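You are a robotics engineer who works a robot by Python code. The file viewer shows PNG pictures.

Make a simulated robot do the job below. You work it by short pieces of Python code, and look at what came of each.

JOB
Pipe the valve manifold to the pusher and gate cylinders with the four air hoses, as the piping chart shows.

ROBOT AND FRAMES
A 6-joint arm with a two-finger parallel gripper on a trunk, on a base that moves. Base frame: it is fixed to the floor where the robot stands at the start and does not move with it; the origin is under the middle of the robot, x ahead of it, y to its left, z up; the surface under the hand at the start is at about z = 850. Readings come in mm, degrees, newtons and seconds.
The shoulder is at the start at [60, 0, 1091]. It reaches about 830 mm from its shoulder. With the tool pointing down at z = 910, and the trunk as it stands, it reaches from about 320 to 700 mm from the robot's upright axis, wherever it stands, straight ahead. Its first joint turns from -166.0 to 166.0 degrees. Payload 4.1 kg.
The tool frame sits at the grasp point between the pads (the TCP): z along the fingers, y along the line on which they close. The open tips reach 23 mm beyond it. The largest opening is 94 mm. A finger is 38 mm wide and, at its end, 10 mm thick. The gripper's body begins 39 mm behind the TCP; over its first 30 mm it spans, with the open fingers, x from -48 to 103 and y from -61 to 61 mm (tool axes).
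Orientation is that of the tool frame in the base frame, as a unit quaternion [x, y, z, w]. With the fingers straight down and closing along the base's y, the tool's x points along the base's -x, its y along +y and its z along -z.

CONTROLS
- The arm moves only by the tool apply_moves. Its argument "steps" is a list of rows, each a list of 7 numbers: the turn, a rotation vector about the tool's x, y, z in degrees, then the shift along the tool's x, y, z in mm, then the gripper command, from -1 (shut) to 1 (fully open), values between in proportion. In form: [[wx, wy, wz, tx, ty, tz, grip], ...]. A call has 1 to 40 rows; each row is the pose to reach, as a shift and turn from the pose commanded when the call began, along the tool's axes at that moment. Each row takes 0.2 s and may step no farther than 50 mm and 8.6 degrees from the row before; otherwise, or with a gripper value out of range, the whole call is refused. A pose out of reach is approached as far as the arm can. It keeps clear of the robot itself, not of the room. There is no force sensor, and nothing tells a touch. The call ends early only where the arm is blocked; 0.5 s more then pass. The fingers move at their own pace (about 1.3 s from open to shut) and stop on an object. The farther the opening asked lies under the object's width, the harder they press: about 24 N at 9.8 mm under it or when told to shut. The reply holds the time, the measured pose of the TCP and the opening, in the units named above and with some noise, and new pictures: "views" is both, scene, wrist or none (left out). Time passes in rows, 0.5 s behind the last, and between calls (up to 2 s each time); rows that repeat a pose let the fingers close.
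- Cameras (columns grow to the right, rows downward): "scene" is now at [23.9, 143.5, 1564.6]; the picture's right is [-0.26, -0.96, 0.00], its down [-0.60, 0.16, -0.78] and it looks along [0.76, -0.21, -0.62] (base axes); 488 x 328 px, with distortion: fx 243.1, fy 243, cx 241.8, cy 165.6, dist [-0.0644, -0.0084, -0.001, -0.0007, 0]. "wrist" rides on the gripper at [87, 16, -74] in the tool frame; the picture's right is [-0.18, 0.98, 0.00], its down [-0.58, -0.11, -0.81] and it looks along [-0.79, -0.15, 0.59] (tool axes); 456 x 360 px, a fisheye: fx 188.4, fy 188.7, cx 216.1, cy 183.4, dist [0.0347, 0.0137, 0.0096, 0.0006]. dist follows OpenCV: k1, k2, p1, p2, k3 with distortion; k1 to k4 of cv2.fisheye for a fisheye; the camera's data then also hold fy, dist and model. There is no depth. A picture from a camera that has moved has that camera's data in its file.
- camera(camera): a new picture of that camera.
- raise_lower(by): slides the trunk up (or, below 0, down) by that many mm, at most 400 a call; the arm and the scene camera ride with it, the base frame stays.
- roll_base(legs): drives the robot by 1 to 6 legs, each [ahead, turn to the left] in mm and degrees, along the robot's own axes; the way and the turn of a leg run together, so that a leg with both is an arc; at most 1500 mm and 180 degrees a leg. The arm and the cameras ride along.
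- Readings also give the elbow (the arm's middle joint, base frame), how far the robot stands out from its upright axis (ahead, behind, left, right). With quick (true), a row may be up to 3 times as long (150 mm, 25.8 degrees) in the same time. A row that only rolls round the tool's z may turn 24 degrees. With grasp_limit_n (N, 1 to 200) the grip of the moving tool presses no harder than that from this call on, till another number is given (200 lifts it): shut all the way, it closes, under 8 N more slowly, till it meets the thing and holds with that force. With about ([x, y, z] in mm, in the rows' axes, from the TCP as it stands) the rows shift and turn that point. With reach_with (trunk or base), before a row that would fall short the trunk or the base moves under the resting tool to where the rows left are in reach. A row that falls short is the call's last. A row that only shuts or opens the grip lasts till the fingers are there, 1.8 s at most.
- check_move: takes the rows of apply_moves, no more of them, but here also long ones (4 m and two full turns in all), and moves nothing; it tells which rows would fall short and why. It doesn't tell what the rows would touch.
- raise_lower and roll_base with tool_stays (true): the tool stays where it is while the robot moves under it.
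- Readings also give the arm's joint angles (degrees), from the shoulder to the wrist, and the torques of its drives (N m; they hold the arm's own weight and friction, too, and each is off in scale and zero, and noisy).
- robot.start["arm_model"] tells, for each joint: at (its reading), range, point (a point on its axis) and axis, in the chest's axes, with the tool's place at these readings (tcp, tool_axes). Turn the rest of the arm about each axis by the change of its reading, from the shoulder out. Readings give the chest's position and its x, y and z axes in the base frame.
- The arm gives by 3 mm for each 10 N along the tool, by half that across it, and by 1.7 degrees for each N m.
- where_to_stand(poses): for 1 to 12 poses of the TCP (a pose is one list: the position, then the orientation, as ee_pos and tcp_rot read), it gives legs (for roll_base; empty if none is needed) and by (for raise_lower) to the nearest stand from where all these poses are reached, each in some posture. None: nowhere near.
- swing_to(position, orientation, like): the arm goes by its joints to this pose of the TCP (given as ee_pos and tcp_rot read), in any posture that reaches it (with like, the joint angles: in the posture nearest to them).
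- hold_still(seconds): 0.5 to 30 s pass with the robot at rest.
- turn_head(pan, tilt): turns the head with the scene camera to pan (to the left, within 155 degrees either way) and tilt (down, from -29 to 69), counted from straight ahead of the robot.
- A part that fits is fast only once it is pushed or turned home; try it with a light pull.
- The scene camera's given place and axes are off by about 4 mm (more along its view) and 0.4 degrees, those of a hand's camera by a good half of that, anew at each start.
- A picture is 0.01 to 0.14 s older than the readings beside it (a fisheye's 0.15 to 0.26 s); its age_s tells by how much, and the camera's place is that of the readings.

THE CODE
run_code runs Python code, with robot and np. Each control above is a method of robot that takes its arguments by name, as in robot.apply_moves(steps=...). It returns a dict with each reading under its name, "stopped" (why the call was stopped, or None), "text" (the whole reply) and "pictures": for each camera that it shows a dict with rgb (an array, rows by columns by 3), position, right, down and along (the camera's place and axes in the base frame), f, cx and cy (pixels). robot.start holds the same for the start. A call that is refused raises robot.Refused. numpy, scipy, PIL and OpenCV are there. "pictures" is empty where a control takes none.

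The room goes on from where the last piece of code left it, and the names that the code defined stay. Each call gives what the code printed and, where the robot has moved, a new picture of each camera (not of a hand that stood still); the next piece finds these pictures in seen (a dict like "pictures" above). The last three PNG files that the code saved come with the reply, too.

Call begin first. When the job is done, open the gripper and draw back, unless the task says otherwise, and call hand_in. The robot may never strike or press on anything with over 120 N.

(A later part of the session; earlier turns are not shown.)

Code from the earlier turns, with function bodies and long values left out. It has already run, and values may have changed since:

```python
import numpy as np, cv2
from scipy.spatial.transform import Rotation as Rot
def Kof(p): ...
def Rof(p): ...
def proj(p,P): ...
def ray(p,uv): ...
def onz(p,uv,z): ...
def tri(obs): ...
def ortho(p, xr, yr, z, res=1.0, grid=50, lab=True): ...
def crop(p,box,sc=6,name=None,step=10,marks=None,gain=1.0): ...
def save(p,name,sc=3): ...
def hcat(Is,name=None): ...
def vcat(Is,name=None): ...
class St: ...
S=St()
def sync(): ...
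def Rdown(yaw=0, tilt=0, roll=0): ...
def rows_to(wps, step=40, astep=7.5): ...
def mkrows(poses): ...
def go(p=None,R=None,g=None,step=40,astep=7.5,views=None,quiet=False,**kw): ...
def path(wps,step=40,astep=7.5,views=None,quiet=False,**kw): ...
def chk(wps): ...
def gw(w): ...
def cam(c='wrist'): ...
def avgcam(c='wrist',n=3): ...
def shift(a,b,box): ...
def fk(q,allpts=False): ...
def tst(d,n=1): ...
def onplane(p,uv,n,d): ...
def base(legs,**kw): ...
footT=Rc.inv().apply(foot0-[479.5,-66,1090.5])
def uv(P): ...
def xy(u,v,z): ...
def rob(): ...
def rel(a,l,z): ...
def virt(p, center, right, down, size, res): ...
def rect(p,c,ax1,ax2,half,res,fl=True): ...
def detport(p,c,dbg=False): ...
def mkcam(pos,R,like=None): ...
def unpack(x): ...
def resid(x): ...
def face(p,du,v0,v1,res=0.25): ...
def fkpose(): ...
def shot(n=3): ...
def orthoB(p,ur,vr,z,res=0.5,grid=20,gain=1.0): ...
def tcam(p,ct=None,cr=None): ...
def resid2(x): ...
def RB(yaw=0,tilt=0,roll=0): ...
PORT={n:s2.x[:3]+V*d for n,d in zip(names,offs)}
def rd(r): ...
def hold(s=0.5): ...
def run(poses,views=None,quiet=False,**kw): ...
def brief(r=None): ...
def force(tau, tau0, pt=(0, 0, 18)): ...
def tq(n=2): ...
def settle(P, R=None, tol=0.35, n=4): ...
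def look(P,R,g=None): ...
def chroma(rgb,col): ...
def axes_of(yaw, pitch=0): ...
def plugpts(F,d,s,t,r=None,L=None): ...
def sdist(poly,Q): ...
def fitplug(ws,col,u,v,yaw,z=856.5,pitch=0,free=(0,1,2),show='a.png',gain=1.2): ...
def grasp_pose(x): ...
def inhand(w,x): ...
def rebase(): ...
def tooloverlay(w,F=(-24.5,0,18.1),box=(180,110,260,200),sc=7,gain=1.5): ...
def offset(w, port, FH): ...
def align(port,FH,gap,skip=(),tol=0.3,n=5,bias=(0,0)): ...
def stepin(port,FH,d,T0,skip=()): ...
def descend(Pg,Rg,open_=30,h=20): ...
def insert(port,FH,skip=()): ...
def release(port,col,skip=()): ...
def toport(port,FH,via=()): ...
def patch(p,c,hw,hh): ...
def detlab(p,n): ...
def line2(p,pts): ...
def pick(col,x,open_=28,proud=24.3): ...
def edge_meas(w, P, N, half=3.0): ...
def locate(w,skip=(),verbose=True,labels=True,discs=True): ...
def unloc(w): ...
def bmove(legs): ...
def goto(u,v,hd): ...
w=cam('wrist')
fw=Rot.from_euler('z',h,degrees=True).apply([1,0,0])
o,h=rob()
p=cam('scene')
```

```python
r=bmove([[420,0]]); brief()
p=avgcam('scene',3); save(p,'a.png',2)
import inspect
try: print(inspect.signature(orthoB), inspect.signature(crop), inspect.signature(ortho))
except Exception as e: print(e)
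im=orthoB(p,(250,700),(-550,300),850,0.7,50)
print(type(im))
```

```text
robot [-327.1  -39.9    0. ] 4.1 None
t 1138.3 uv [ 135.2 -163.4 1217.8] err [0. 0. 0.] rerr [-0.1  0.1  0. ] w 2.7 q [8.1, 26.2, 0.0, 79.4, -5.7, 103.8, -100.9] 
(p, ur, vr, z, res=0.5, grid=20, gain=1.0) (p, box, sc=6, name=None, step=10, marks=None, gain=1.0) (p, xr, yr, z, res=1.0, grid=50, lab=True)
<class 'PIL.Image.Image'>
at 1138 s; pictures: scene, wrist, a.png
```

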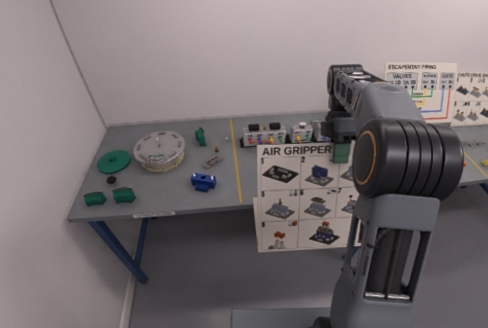

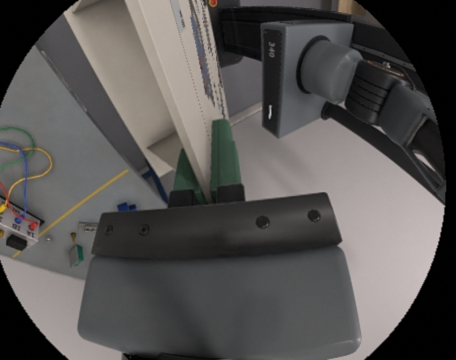

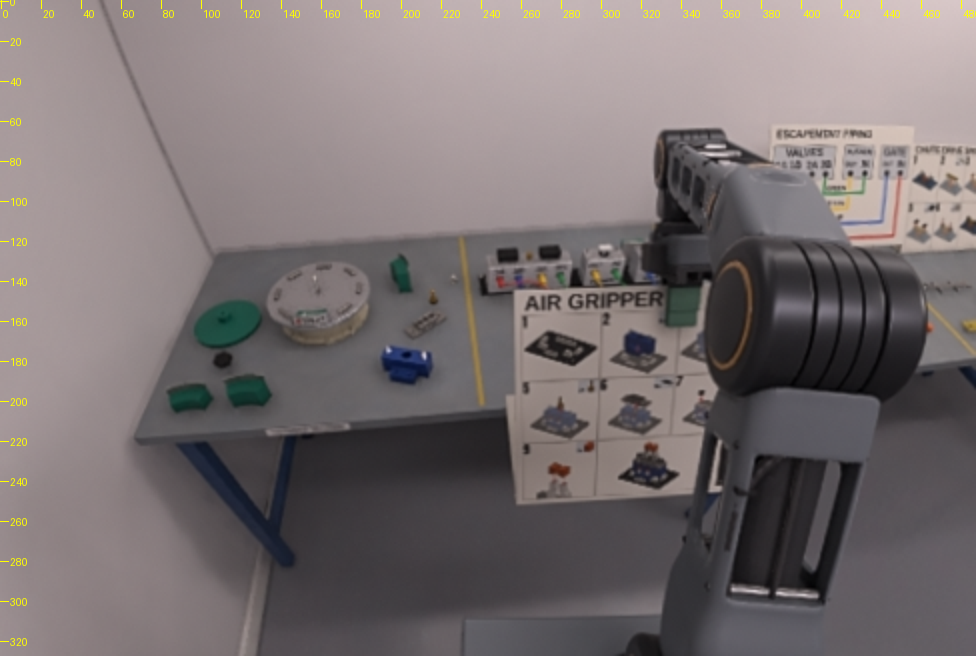

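```python
r=bmove([[270,0]]); brief()
Rc=Rdown(93.4,0,-30)
P0=np.array([479.5,-66,1090.5]); print(uv(P0))
print('R diff',(S.R*Rc.inv()).as_rotvec(degrees=True))
print(footT)
print([uv(S.p+S.R.apply(f)).round(0) for f in footT])
Ps=xy(325,uv(P0)[1],1170)
print(chk([(Ps,Rc),(xy(325,uv(P0)[1],1088),Rc),(P0-[0,0,3],Rc),(P0-85*Rc.apply([0,0,1]),Rc)])['text'])
```

```text
robot [-50.3 -69.8   0. ] 4.2 None
t 1140.5 uv [ 410.8 -193.2 1217. ] err [0. 0. 0.] rerr [-0.  0.  0.] w 2.7 q [8.2, 26.2, 0.0, 79.4, -5.7, 103.8, -100.9] 
[ 460.75453784 -148.26161289 1090.5       ]
R diff [-0.02036218 -0.09579967  3.4096315 ]
[[-206.88258602 -156.48719364  187.35755611]
 [ 214.85904088 -156.47681209  187.3635499 ]
 [ 215.045919      1.42734811  278.52955929]
 [-206.6957079     1.41696656  278.52356551]]
[array([464.,  11., 976.]), array([ 441., -410.,  977.]), array([ 259., -400.,  976.]), array([282.,  21., 976.])]
every row is in reach
every row is in reach
at 1140 s; pictures: scene, wrist
```

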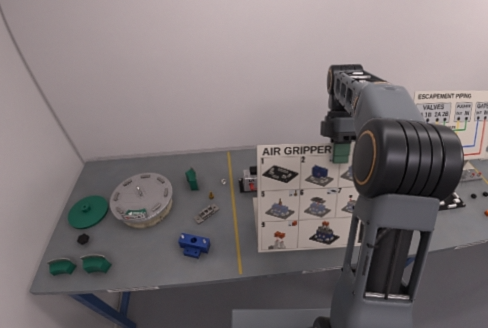

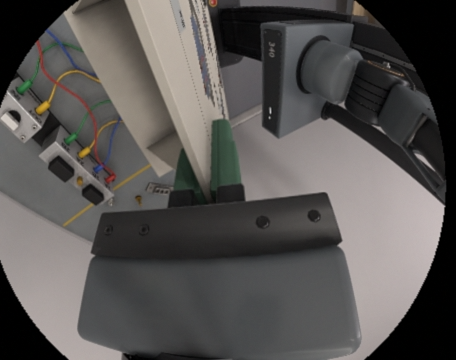

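```python
go(xy(325,uv(P0)[1],1205),Rc,-1,step=10,astep=1,quiet=True)
go(Ps,Rc,-1,step=8,quiet=True); hold(); brief()
print([uv(S.p+S.R.apply(f)).round(0) for f in footT])
w=avgcam('wrist',3); wA=w
orthoB(w,(300,680),(-450,150),852,0.5,25).save('a.png')
crop(w,(0,0,240,240),5,'b.png',marks=None)
```

```text
t 1144.7 uv [ 323.  -148.5 1173.4] err [-2.  -0.2  3.4] rerr [-0.2  0.2 -0.1] w 2.7 q [5.8, 12.0, 0.0, 107.4, -2.8, 90.7, -94.7] 
[array([387.,  52., 934.]), array([ 340., -367.,  934.]), array([ 159., -347.,  935.]), array([205.,  72., 934.])]
at 1145 s; pictures: scene, wrist, a.png, b.png
```

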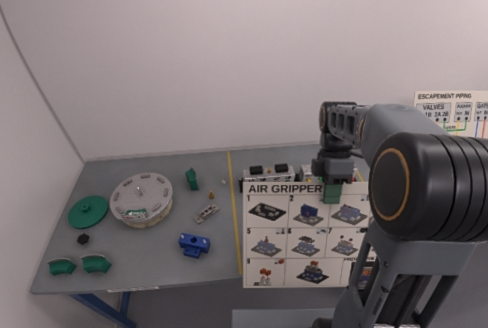

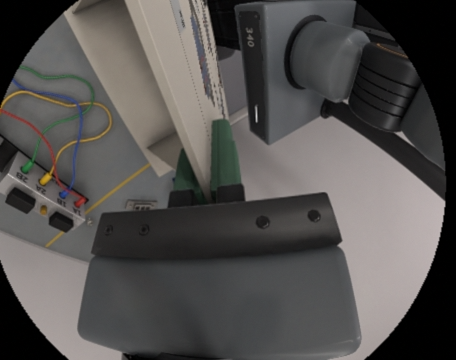

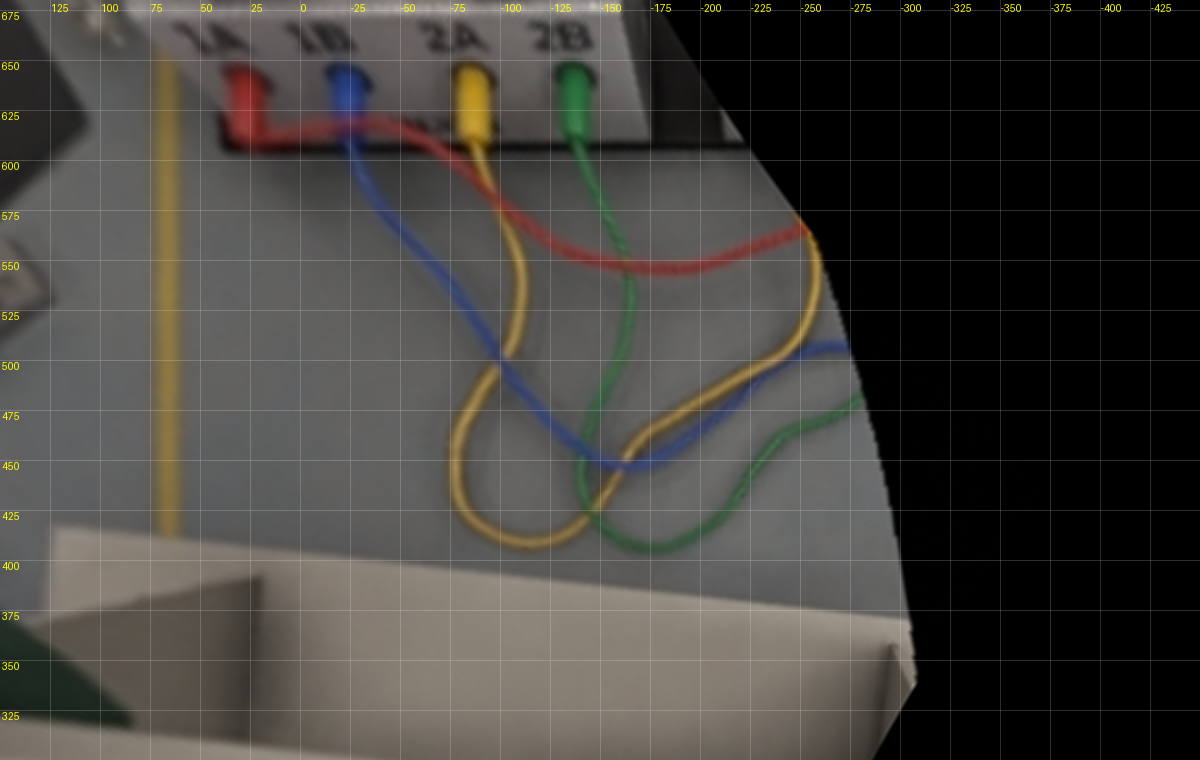

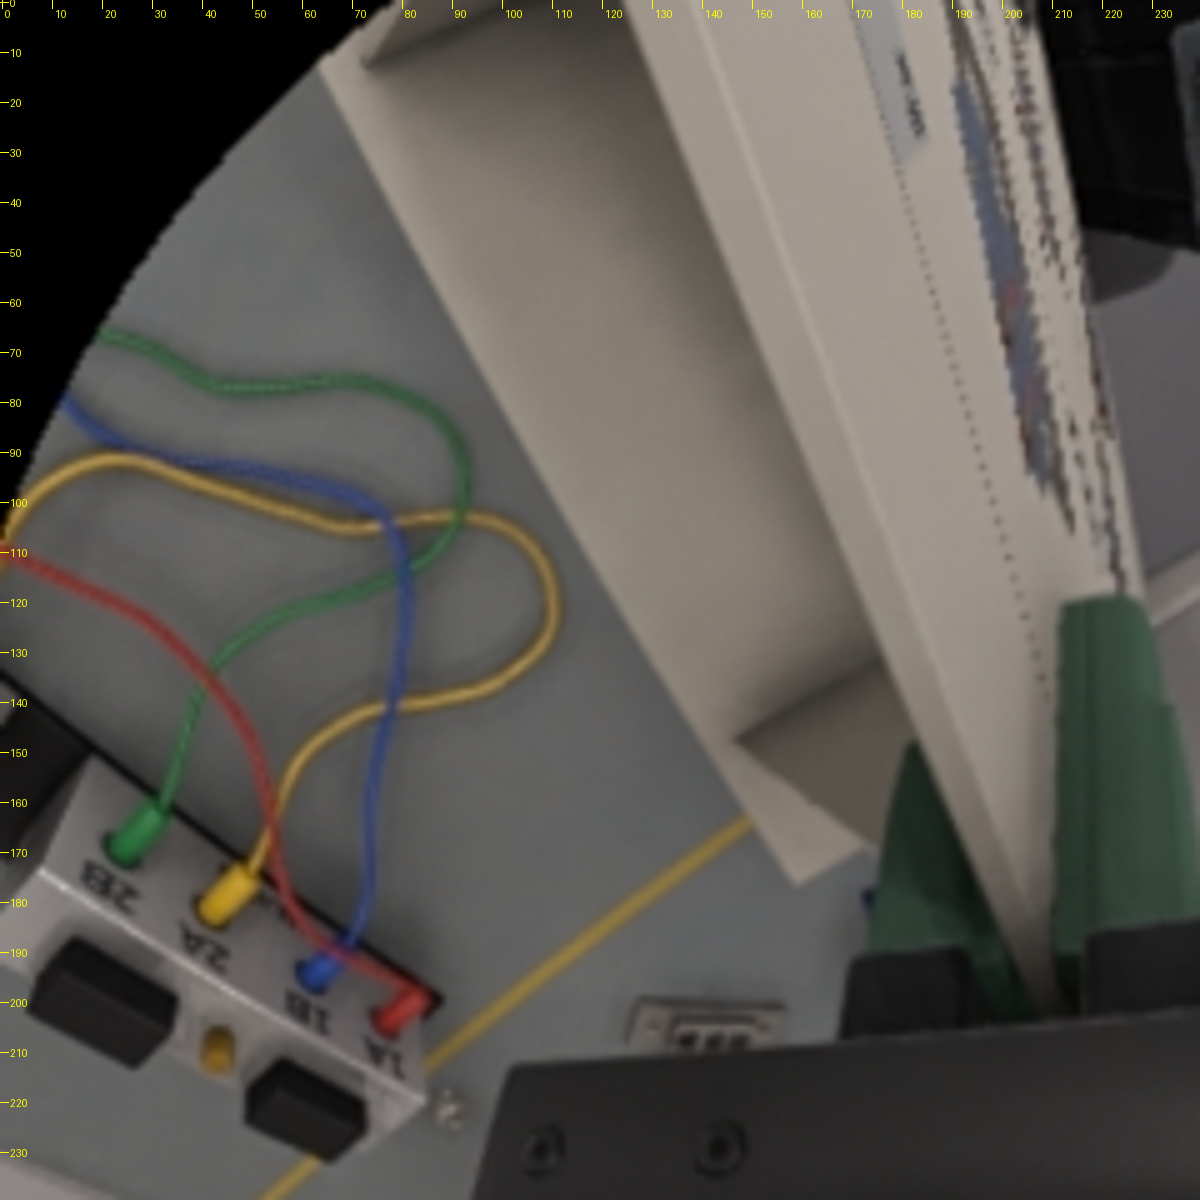

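```python
v0=uv(P0)[1]
go(xy(345,v0,1110),Rc,-1,step=6,quiet=True)
go(xy(345,v0,1100),Rc,-1,step=2,quiet=True); hold(); brief()
print([uv(S.p+S.R.apply(f)).round(1) for f in footT])
go(xy(345,v0,1097),Rc,-1,step=1,quiet=True)
T0=tq(3); print(uv(fkpose()[0]).round(1))
for z in np.arange(1095,1083,-1.0):
    go(xy(345,v0,z),Rc,-1,step=0.5,quiet=True)
    T=tq(2); F=force(T,T0,pt=(0,0,0))
    print(z,uv(fkpose()[0]).round(1),F.round(1))
    if F[2]>3.5: break
w=avgcam('wrist',2)
crop(w,(0,0,240,240),5,'b.png',marks=None)
```

```text
t 1149.1 uv [ 345.  -148.7 1103. ] err [ 0.  -0.4  3. ] rerr [-0.1  0.2 -0.1] w 2.7 q [5.2, 21.5, 0.0, 107.4, -2.6, 81.1, -93.7] 
[array([407.9,  52.3, 862. ]), array([ 361.2, -366.9,  862.8]), array([ 179.9, -346.8,  863.2]), array([226.7,  72.3, 862.3])]
[ 344.2 -148.5 1100.7]
1095.0 [ 344.1 -147.7 1098.1] [ 0.  -0.   0.2]
1094.0 [ 344.3 -147.7 1097.4] [ 0.  0. -0.]
1093.0 [ 344.  -147.1 1096.3] [-0.1 -0.  -0. ]
1092.0 [ 344.4 -147.3 1094.8] [ 0.  -0.1  0.2]
1091.0 [ 344.1 -147.3 1094.1] [ 0.2 -0.1  0.4]
1090.0 [ 344.1 -147.3 1094.1] [ 0.  -0.1  0.2]
1089.0 [ 344.  -147.3 1091.6] [ 0.  -0.2  0.3]
1088.0 [ 344.4 -147.3 1090.7] [ 0.  -0.1 -0. ]
1087.0 [ 344.3 -148.  1090. ] [-0.1 -0.4  3.4]
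1086.0 [ 344.8 -148.1 1089.8] [-0.6 -0.3  6. ]
at 1168 s; pictures: scene, wrist, b.png
```

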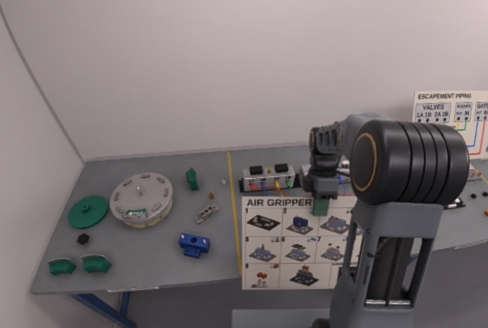

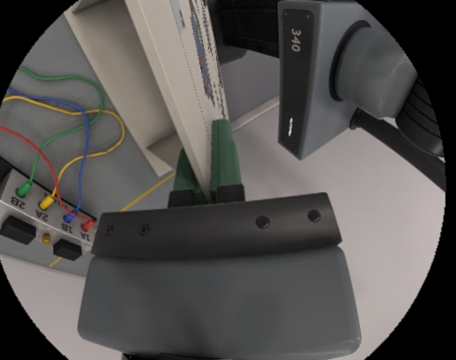

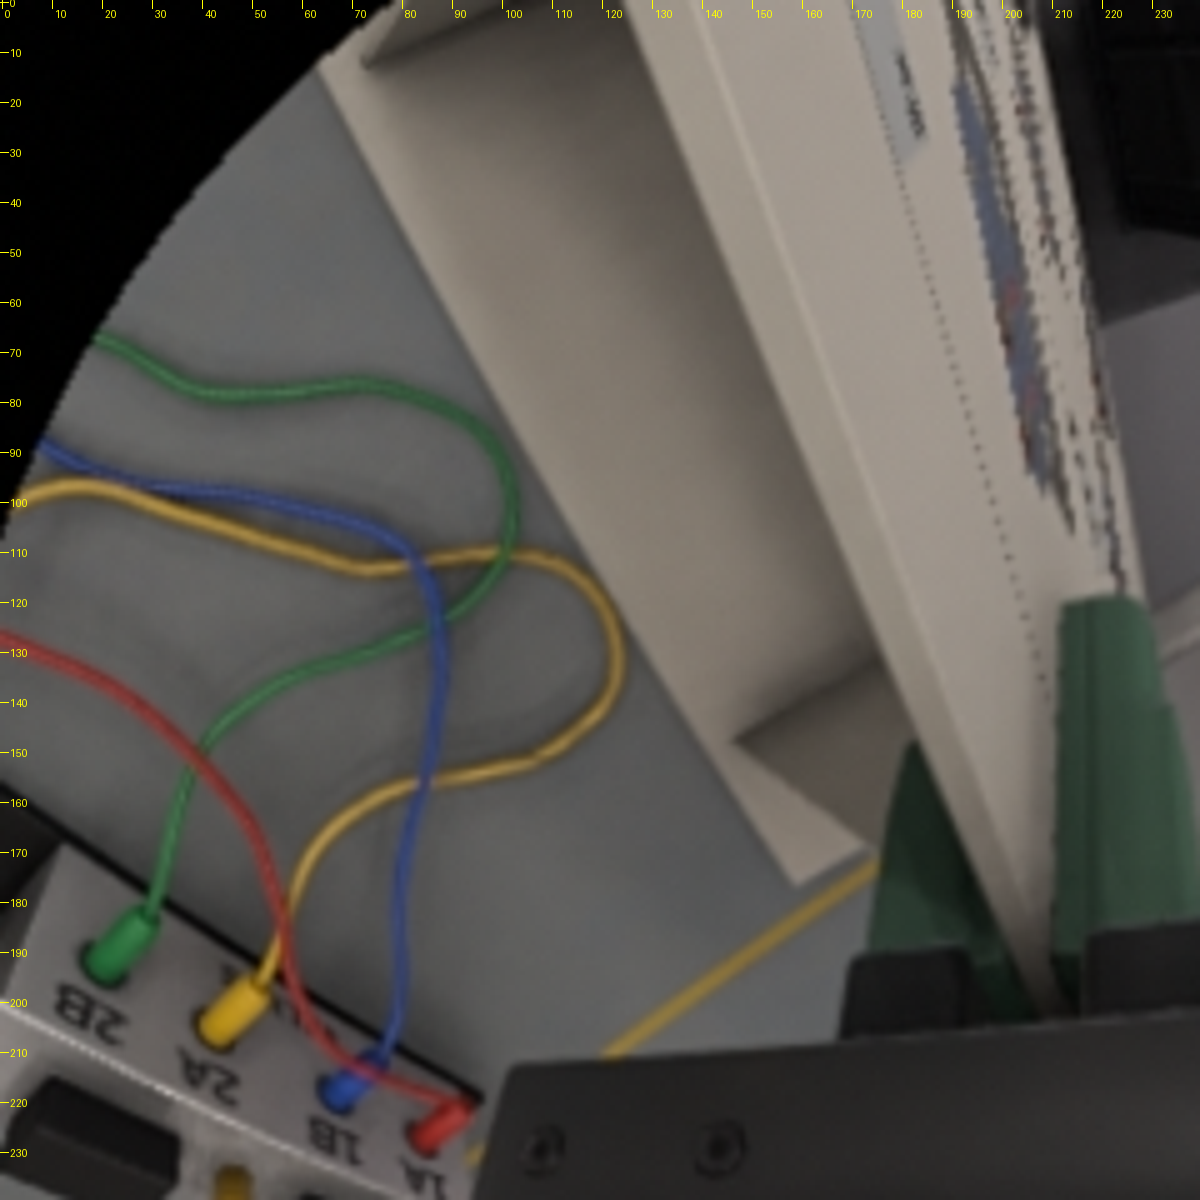

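```python
zc=1087.6
go(xy(345,v0,zc),Rc,-1,step=0.5,quiet=True)
T=tq(1); print(uv(fkpose()[0]).round(1),force(T,T0,pt=(0,0,0)).round(1))
ims=[]
for u in (355,365,375,385):
    go(xy(u,v0,zc),Rc,-1,step=1.5,quiet=True)
    T=tq(1); Pm,Rm=fkpose(); print(u,uv(Pm).round(1),force(T,T0,pt=(0,0,0)).round(1),(Rm*Rc.inv()).as_rotvec(degrees=True).round(2))
w=avgcam('wrist',2)
crop(w,(0,0,240,240),5,'b.png',marks=None)
```

```text
[ 343.3 -147.8 1090.1] [-0.2  0.   0.1]
355 [ 353.2 -148.1 1090.4] [-0.3 -0.  -0.3] [-0.13  0.17  0.16]
365 [ 363.6 -147.9 1090.4] [-0.9  0.  -0.7] [-0.18  0.26  0.2 ]
375 [ 374.  -148.1 1090.2] [-1.4  0.1 -1.4] [-0.18  0.26  0.23]
385 [ 383.9 -148.4 1090.7] [-1.9  0.3 -1.7] [-0.06 -0.05 -0.04]
at 1179 s; pictures: scene, wrist, b.png
```

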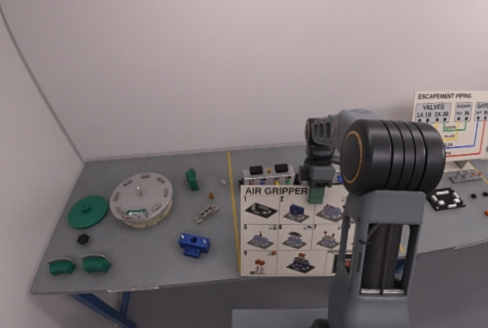

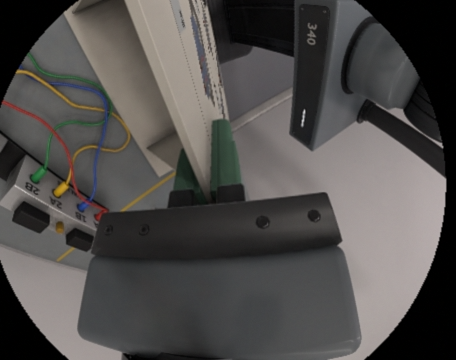

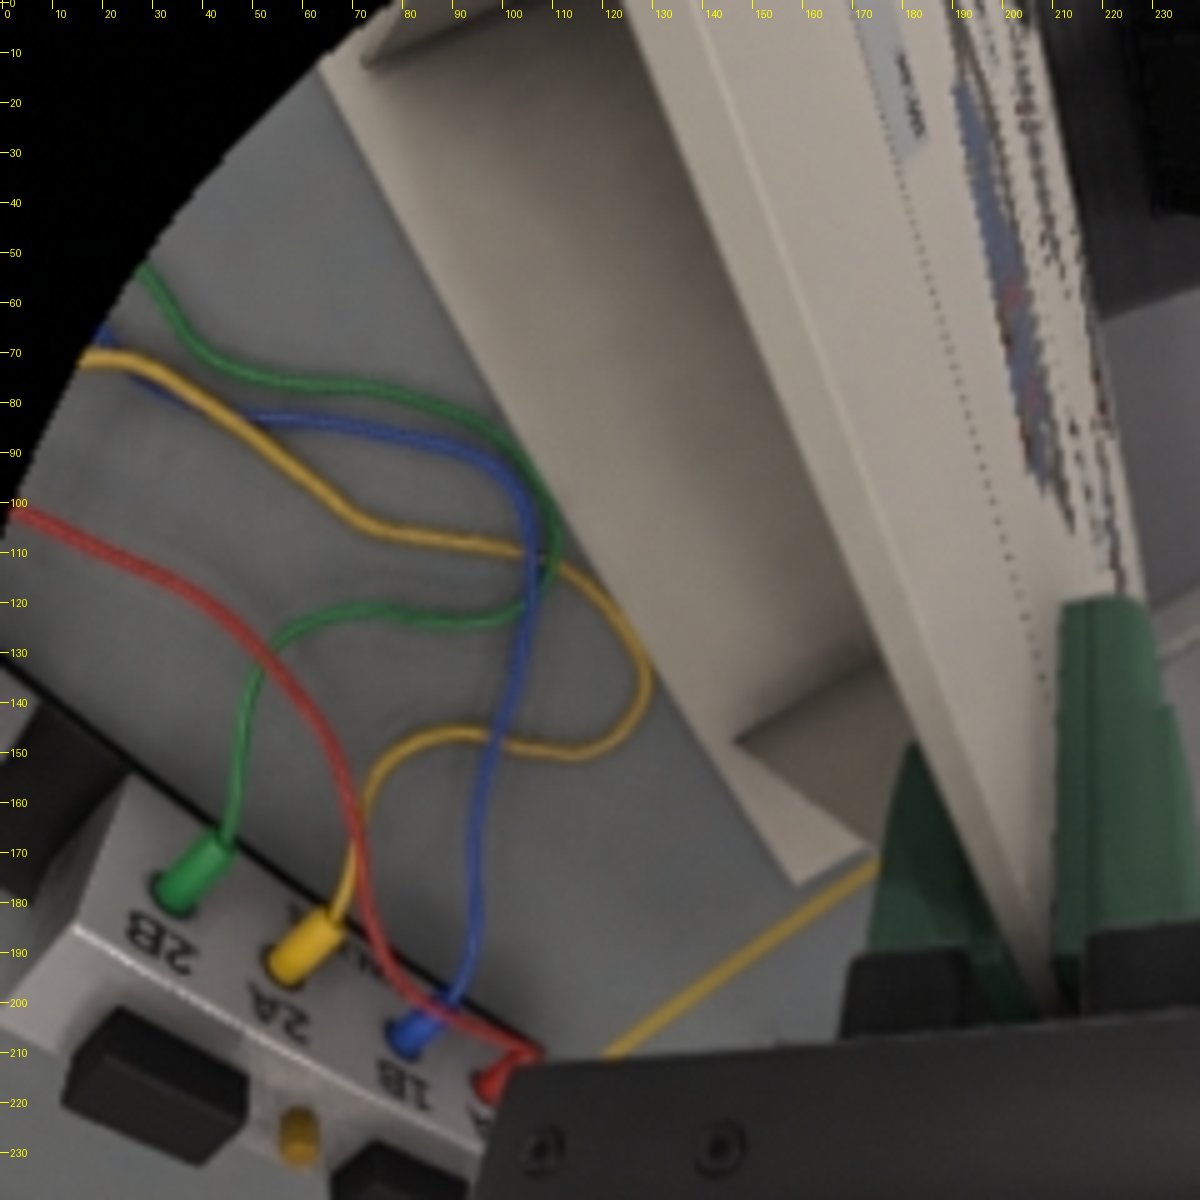

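```python
for u in (395,405,415,425):
    go(xy(u,v0,zc),Rc,-1,step=1.5,quiet=True)
    T=tq(1); Pm,Rm=fkpose(); print(u,uv(Pm).round(1),force(T,T0,pt=(0,0,0)).round(1),(Rm*Rc.inv()).as_rotvec(degrees=True).round(2))
w=avgcam('wrist',2)
crop(w,(0,0,240,240),5,'b.png',marks=None)
```

```text
395 [ 394.  -148.5 1090.9] [-2.3  0.2 -2.3] [-0.05  0.05 -0.02]
405 [ 403.9 -148.5 1091.5] [-2.6  0.3 -2.9] [-0.04  0.04  0.02]
415 [ 414.4 -148.6 1091.3] [-2.8  0.4 -3.4] [-0.02  0.04  0.05]
425 [ 423.6 -148.4 1091.2] [-3.   0.4 -4. ] [-0.05  0.03 -0.01]
at 1187 s; pictures: scene, wrist, b.png
```

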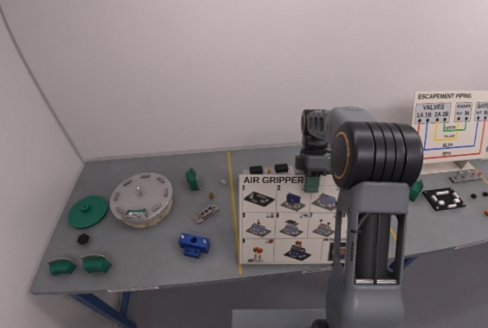

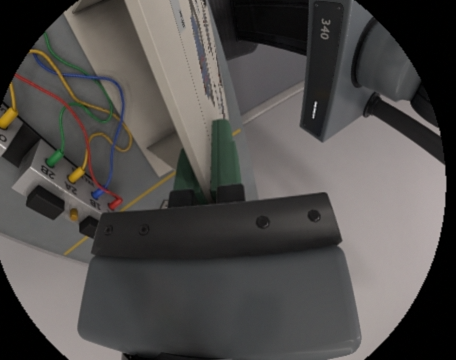

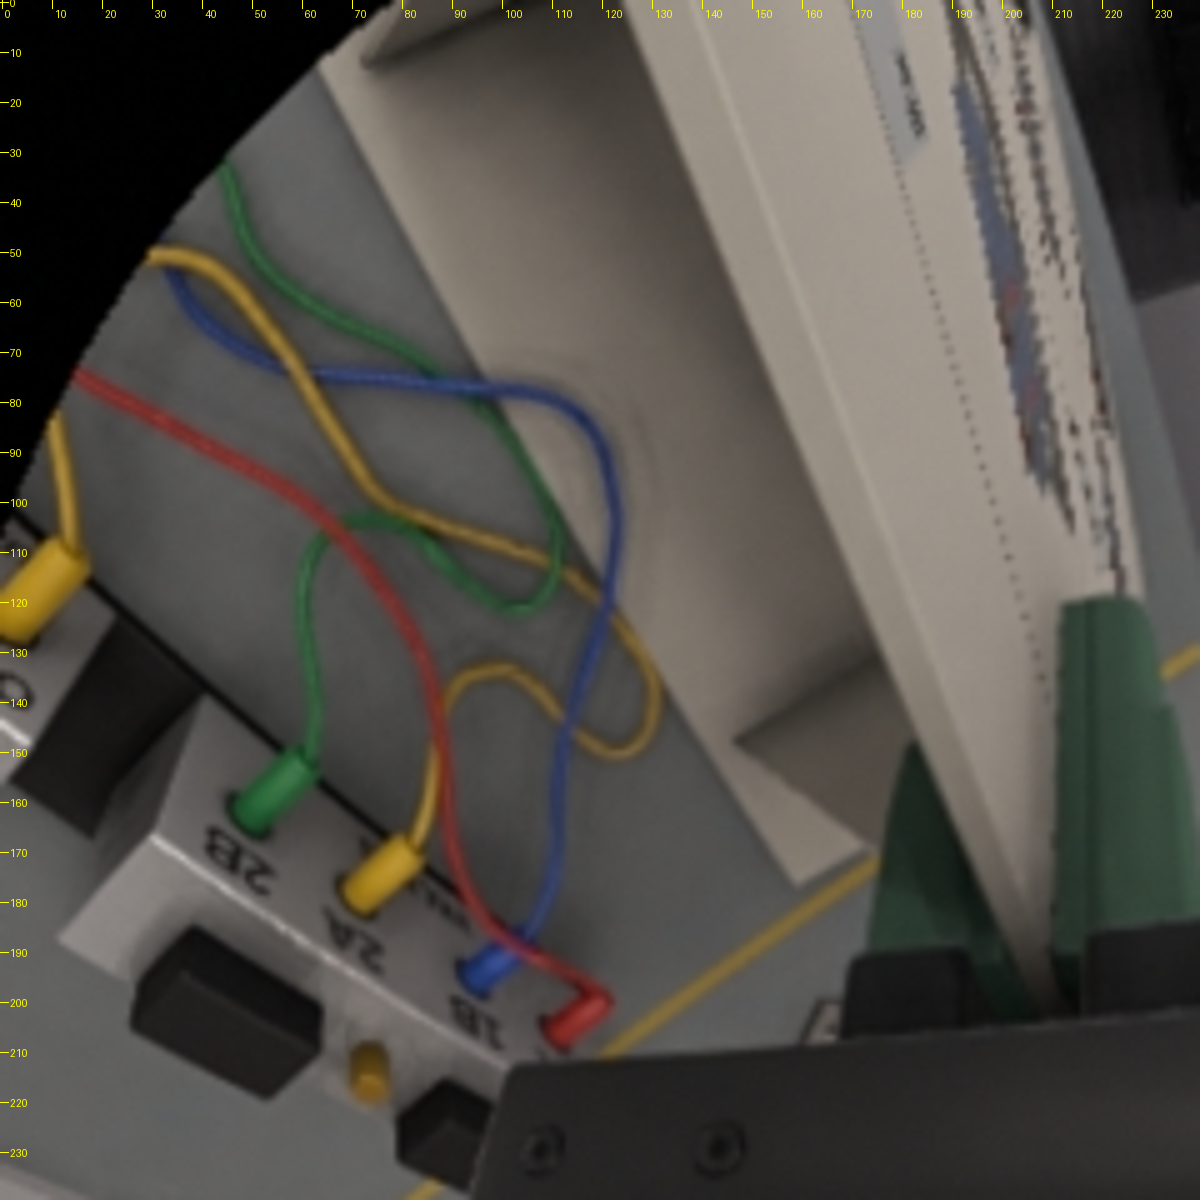

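```python
zc=1086.9
for u in (433,441,450):
    go(xy(u,v0,zc),Rc,-1,step=1.5,quiet=True)
    T=tq(1); Pm,Rm=fkpose(); print(u,uv(Pm).round(1),force(T,T0,pt=(0,0,0)).round(1),(Rm*Rc.inv()).as_rotvec(degrees=True).round(2))
w=avgcam('wrist',2)
crop(w,(0,0,240,240),5,'b.png',marks=None)
```

```text
433 [ 432.  -148.2 1089.9] [-3.6  1.2 -1.5] [-0.16  0.03  0.  ]
441 [ 440.7 -149.3 1090.1] [-3.   0.6 -4.5] [-0.04  0.03  0.01]
450 [ 449.4 -148.9 1089.9] [-5.2  1.3 -1.1] [-0.07  0.13 -0.04]
at 1193 s; pictures: scene, wrist, b.png
```

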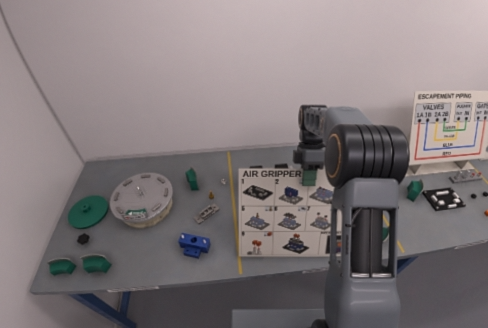

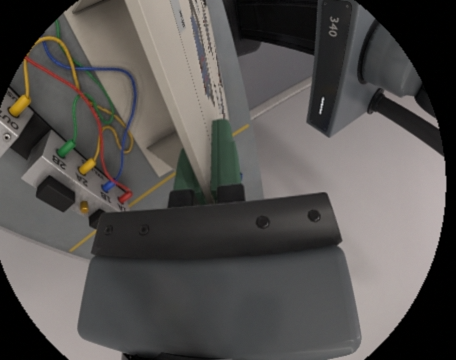

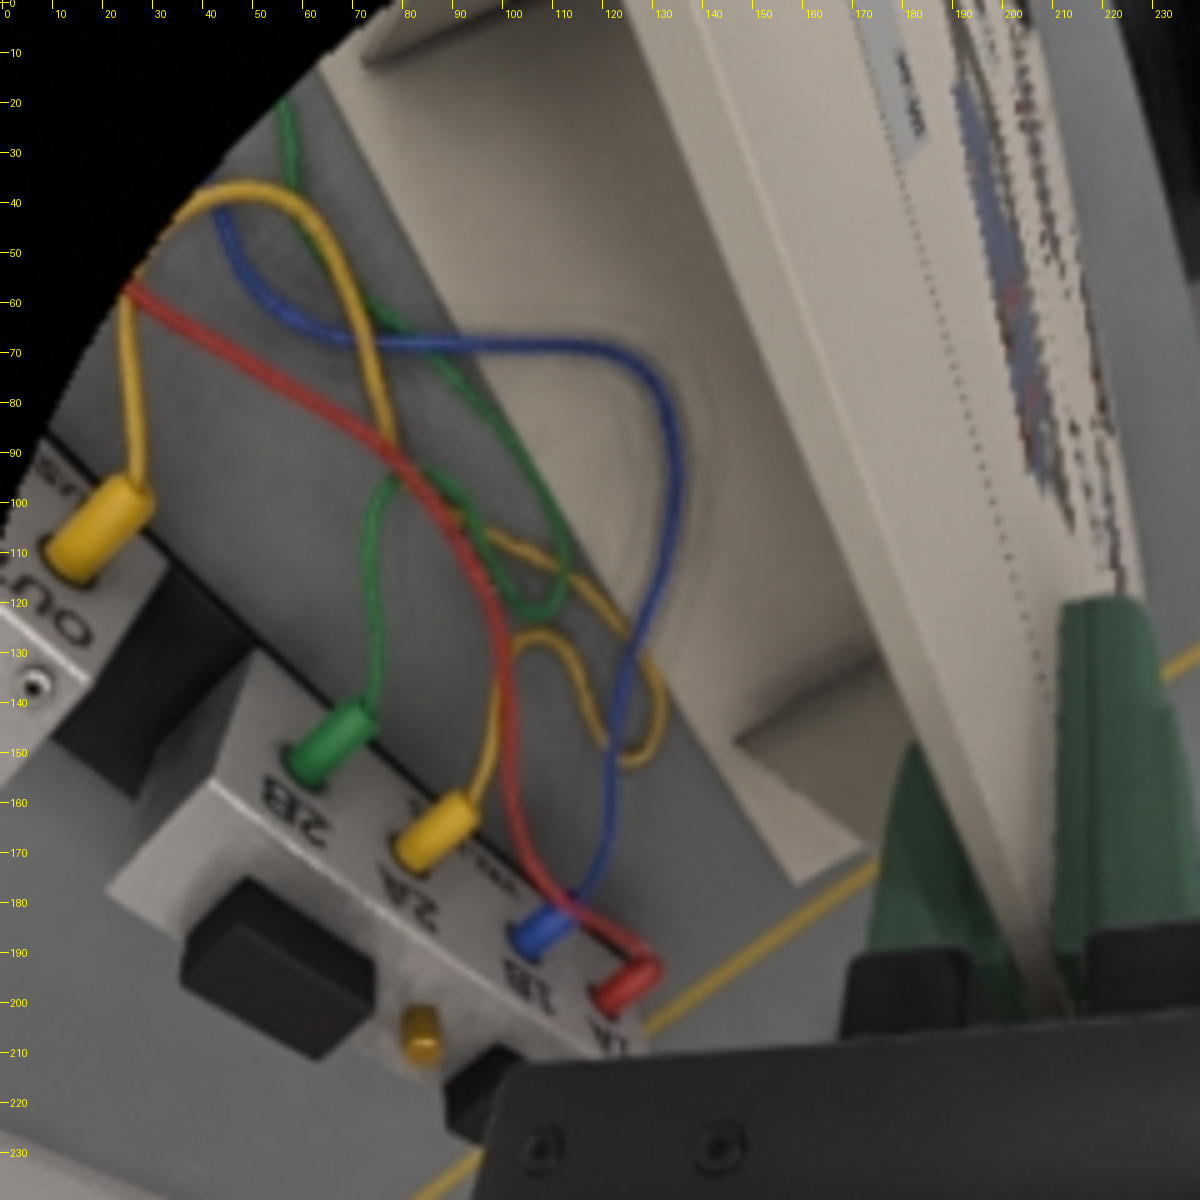

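```python
go(xy(442,v0,1087.2),Rc,-1,step=1.5,quiet=True)
go(xy(442,v0,1086.9),Rc,-1,step=0.5,quiet=True)
T=tq(2); Pm,Rm=fkpose(); print(uv(Pm).round(1),force(T,T0,pt=(0,0,0)).round(1))
go(S.cp,Rc,gw(10),quiet=True); hold(0.6); brief()
go(S.cp,Rc,gw(25),quiet=True); hold(0.6)
go(S.cp,Rc,gw(55),quiet=True); hold(0.8); brief()
REL=(S.p.copy(),S.R)
w=avgcam('wrist',2); save(w,'a.png',2)
go(S.cp-60*Rc.apply([0,0,1]),Rc,gw(60),step=5,quiet=True); hold(); brief()
w=avgcam('wrist',2); wfin=w; save(w,'b.png',2)
```

```text
[ 441.1 -147.6 1090.8] [-2.9  0.3 -4.8]
t 1197.5 uv [ 441.5 -147.7 1090.4] err [-0.5  0.6  3.5] rerr [0.1 0.  0.1] w 9.7 q [3.1, 37.8, 0.0, 83.3, -1.3, 88.8, -92.1] 
t 1200.7 uv [ 441.5 -147.7 1090.4] err [-0.5  0.6  3.5] rerr [0.1 0.  0.1] w 55.0 q [3.1, 37.8, 0.0, 83.3, -1.3, 88.8, -92.1] 
t 1203.9 uv [ 470.7 -151.5 1142.3] err [-1.1  0.2  3.4] rerr [0.1 0.1 0. ] w 59.7 q [3.0, 39.9, 0.0, 70.4, -1.3, 99.6, -92.3]
at 1204 s; pictures: scene, wrist, a.png, b.png
```

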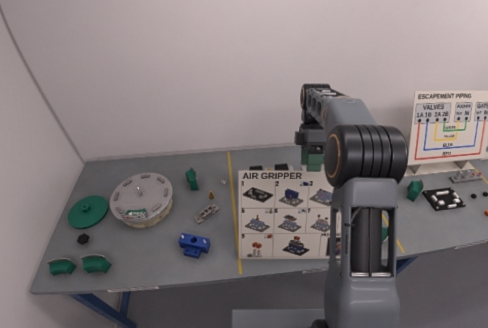

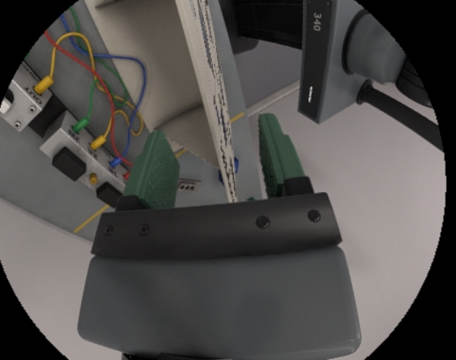

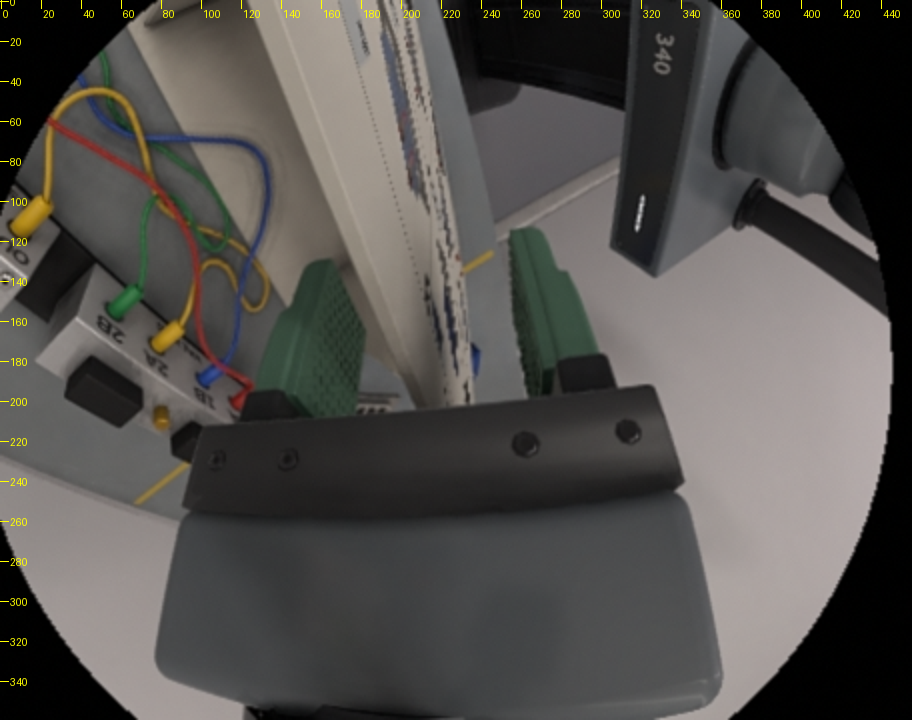

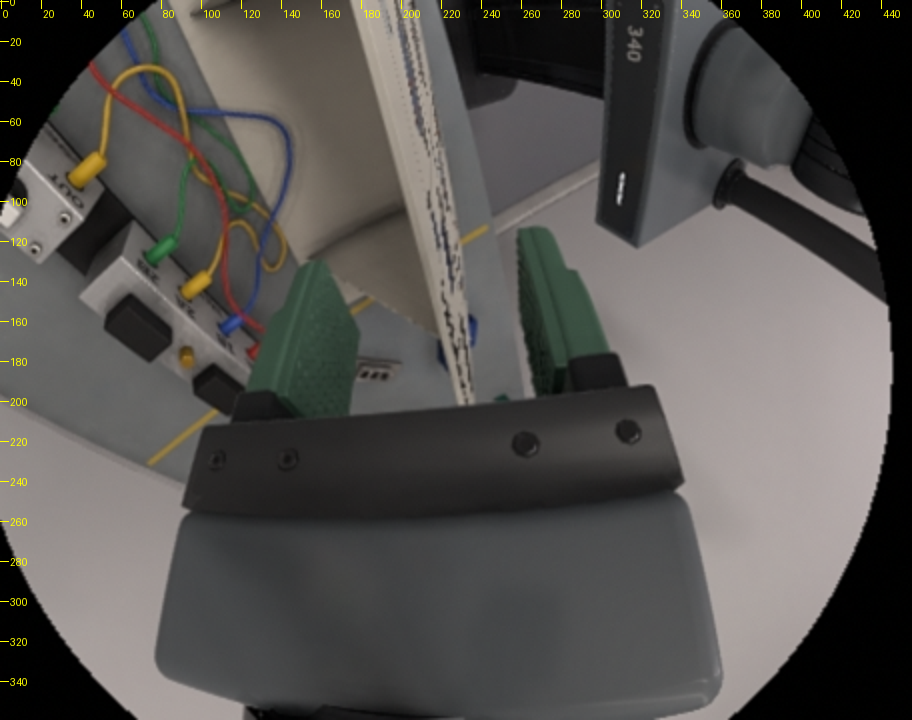

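```python
go(S.cp+[0,0,45],Rc,gw(60),step=10,quiet=True)
print(PORT)
for t in (-30,0,30):
    R=RB(90,t,0); print(t,uv(R.apply([-0.79,-0.15,0.59])).round(2),uv(R.apply([87,16,-74])).round(0), chk([(xy(540,-250,1185),R)])['text'])
```

```text
{'1A': array([595.61017867, 104.51316877, 899.47178965]), '1B': array([603.42434667,  60.19681988, 899.47178965]), '2A': array([612.97499644,   6.03239346, 899.47178965]), '2B': array([620.78916443, -38.28395542, 899.47178965]), 'PO': array([ 635.54925954, -121.99261443,  899.47178965]), 'PI': array([ 644.23166842, -171.23300208,  899.47178965]), 'GO': array([ 658.12352263, -250.01762232,  899.47178965]), 'GI': array([ 666.80593152, -299.25800997,  899.47178965])}
every row is in reach
-30 [ 0.15  0.98 -0.12] [ -16. -112.   21.] every row is in reach
every row is in reach
0 [ 0.15  0.79 -0.59] [-16. -87.  74.] every row is in reach
every row is in reach
30 [ 0.15  0.39 -0.91] [-16. -38. 108.] every row is in reach
at 1205 s; pictures: scene, wrist
```

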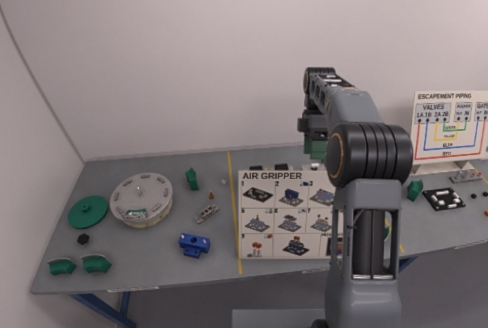

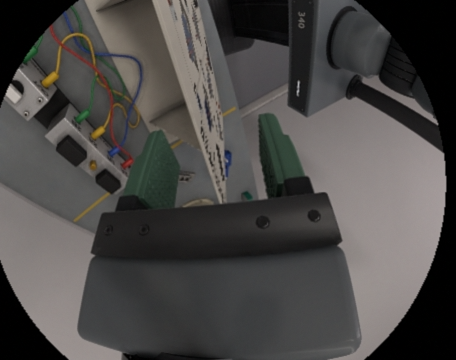

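```python
Rv=RB(90,18,0)
print(chk([(xy(520,-190,1195),Rv),(xy(570,-215,1175),Rv)])['text'])
go(xy(520,-190,1195),Rv,gw(60),step=15,astep=5,quiet=True)
go(xy(570,-215,1175),Rv,gw(90),step=10,quiet=True); hold(1); brief()
w=avgcam('wrist',4); wchk=w
orthoB(w,(440,700),(-470,60),899.5,0.35,25).save('a.png')
save(w,'b.png',3)
```

```text
every row is in reach
every row is in reach
t 1210.1 uv [ 568.4 -215.4 1179.5] err [-1.6 -0.4  4.5] rerr [0.2 0.3 0.2] w 89.9 q [2.7, 39.9, 0.0, 61.5, -18.6, 76.2, -94.5]
at 1210 s; pictures: scene, wrist, a.png, b.png
```

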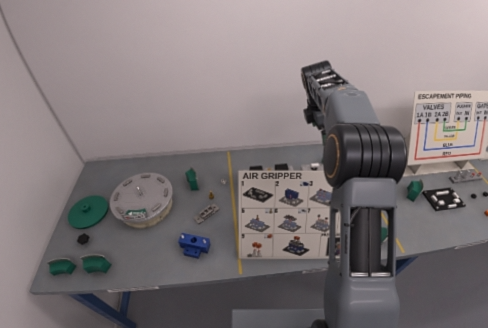

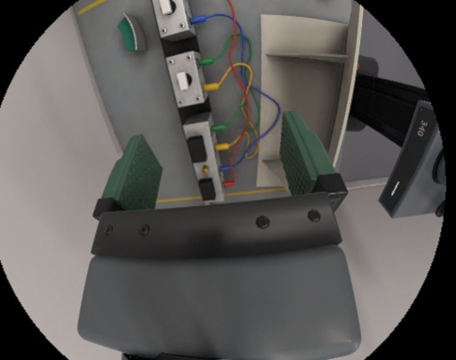

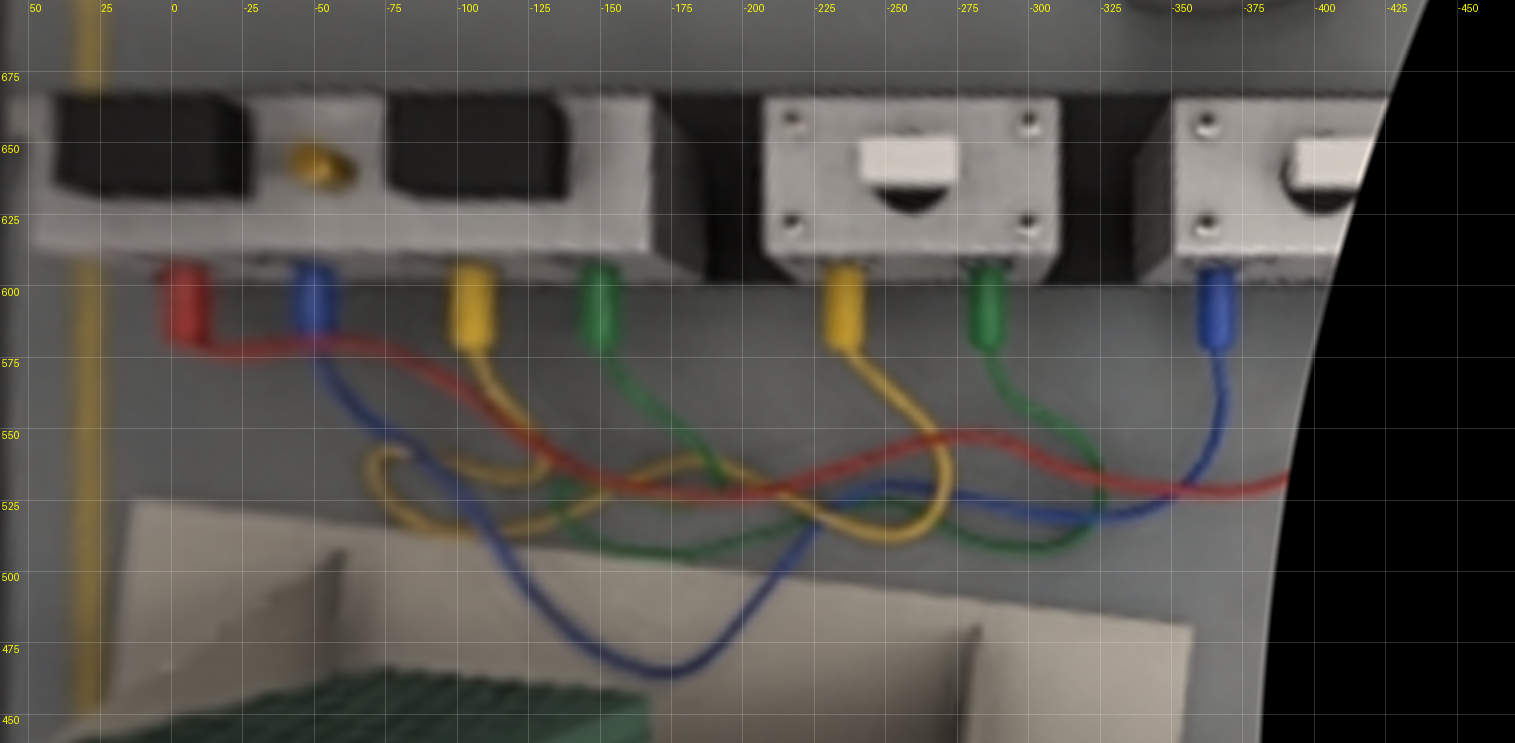

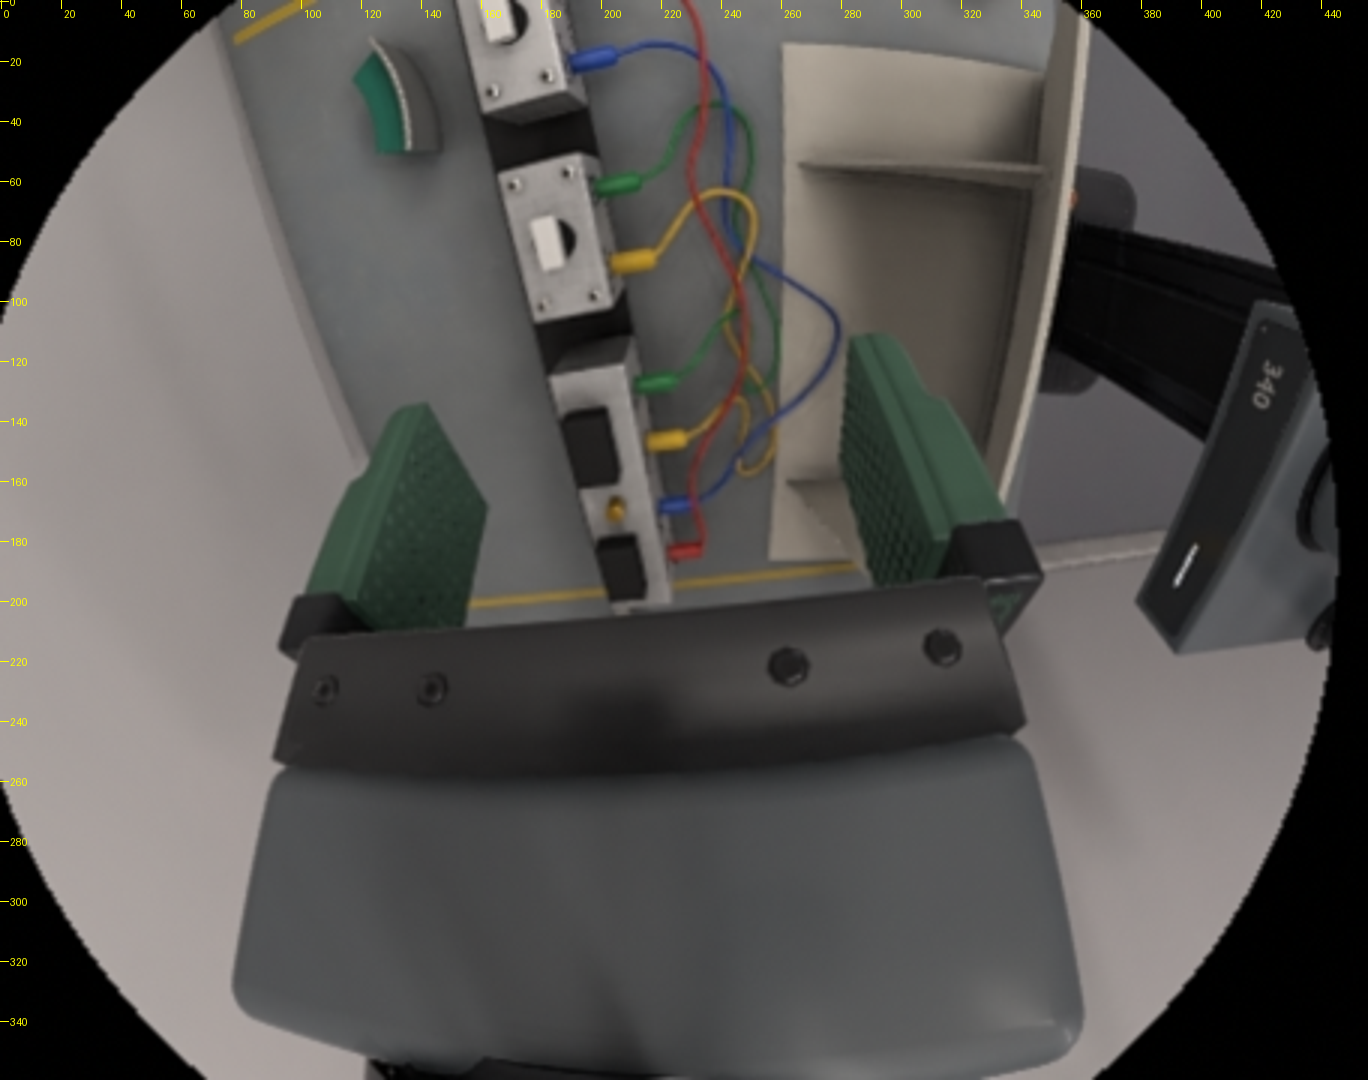

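```python
Rv=RB(90,30,0)
go(xy(560,-255,1185),Rv,gw(90),step=10,astep=4,quiet=True); hold(1); brief()
w=avgcam('wrist',4); wchk2=w
orthoB(w,(440,700),(-470,60),899.5,0.35,25).save('a.png')
```

```text
t 1212.5 uv [ 558.5 -255.4 1188.8] err [-1.5 -0.4  3.8] rerr [ 0.1 -0.1  0.1] w 89.9 q [3.6, 38.1, 0.0, 65.4, -30.8, 73.4, -91.4]
at 1212 s; pictures: scene, wrist, a.png
```

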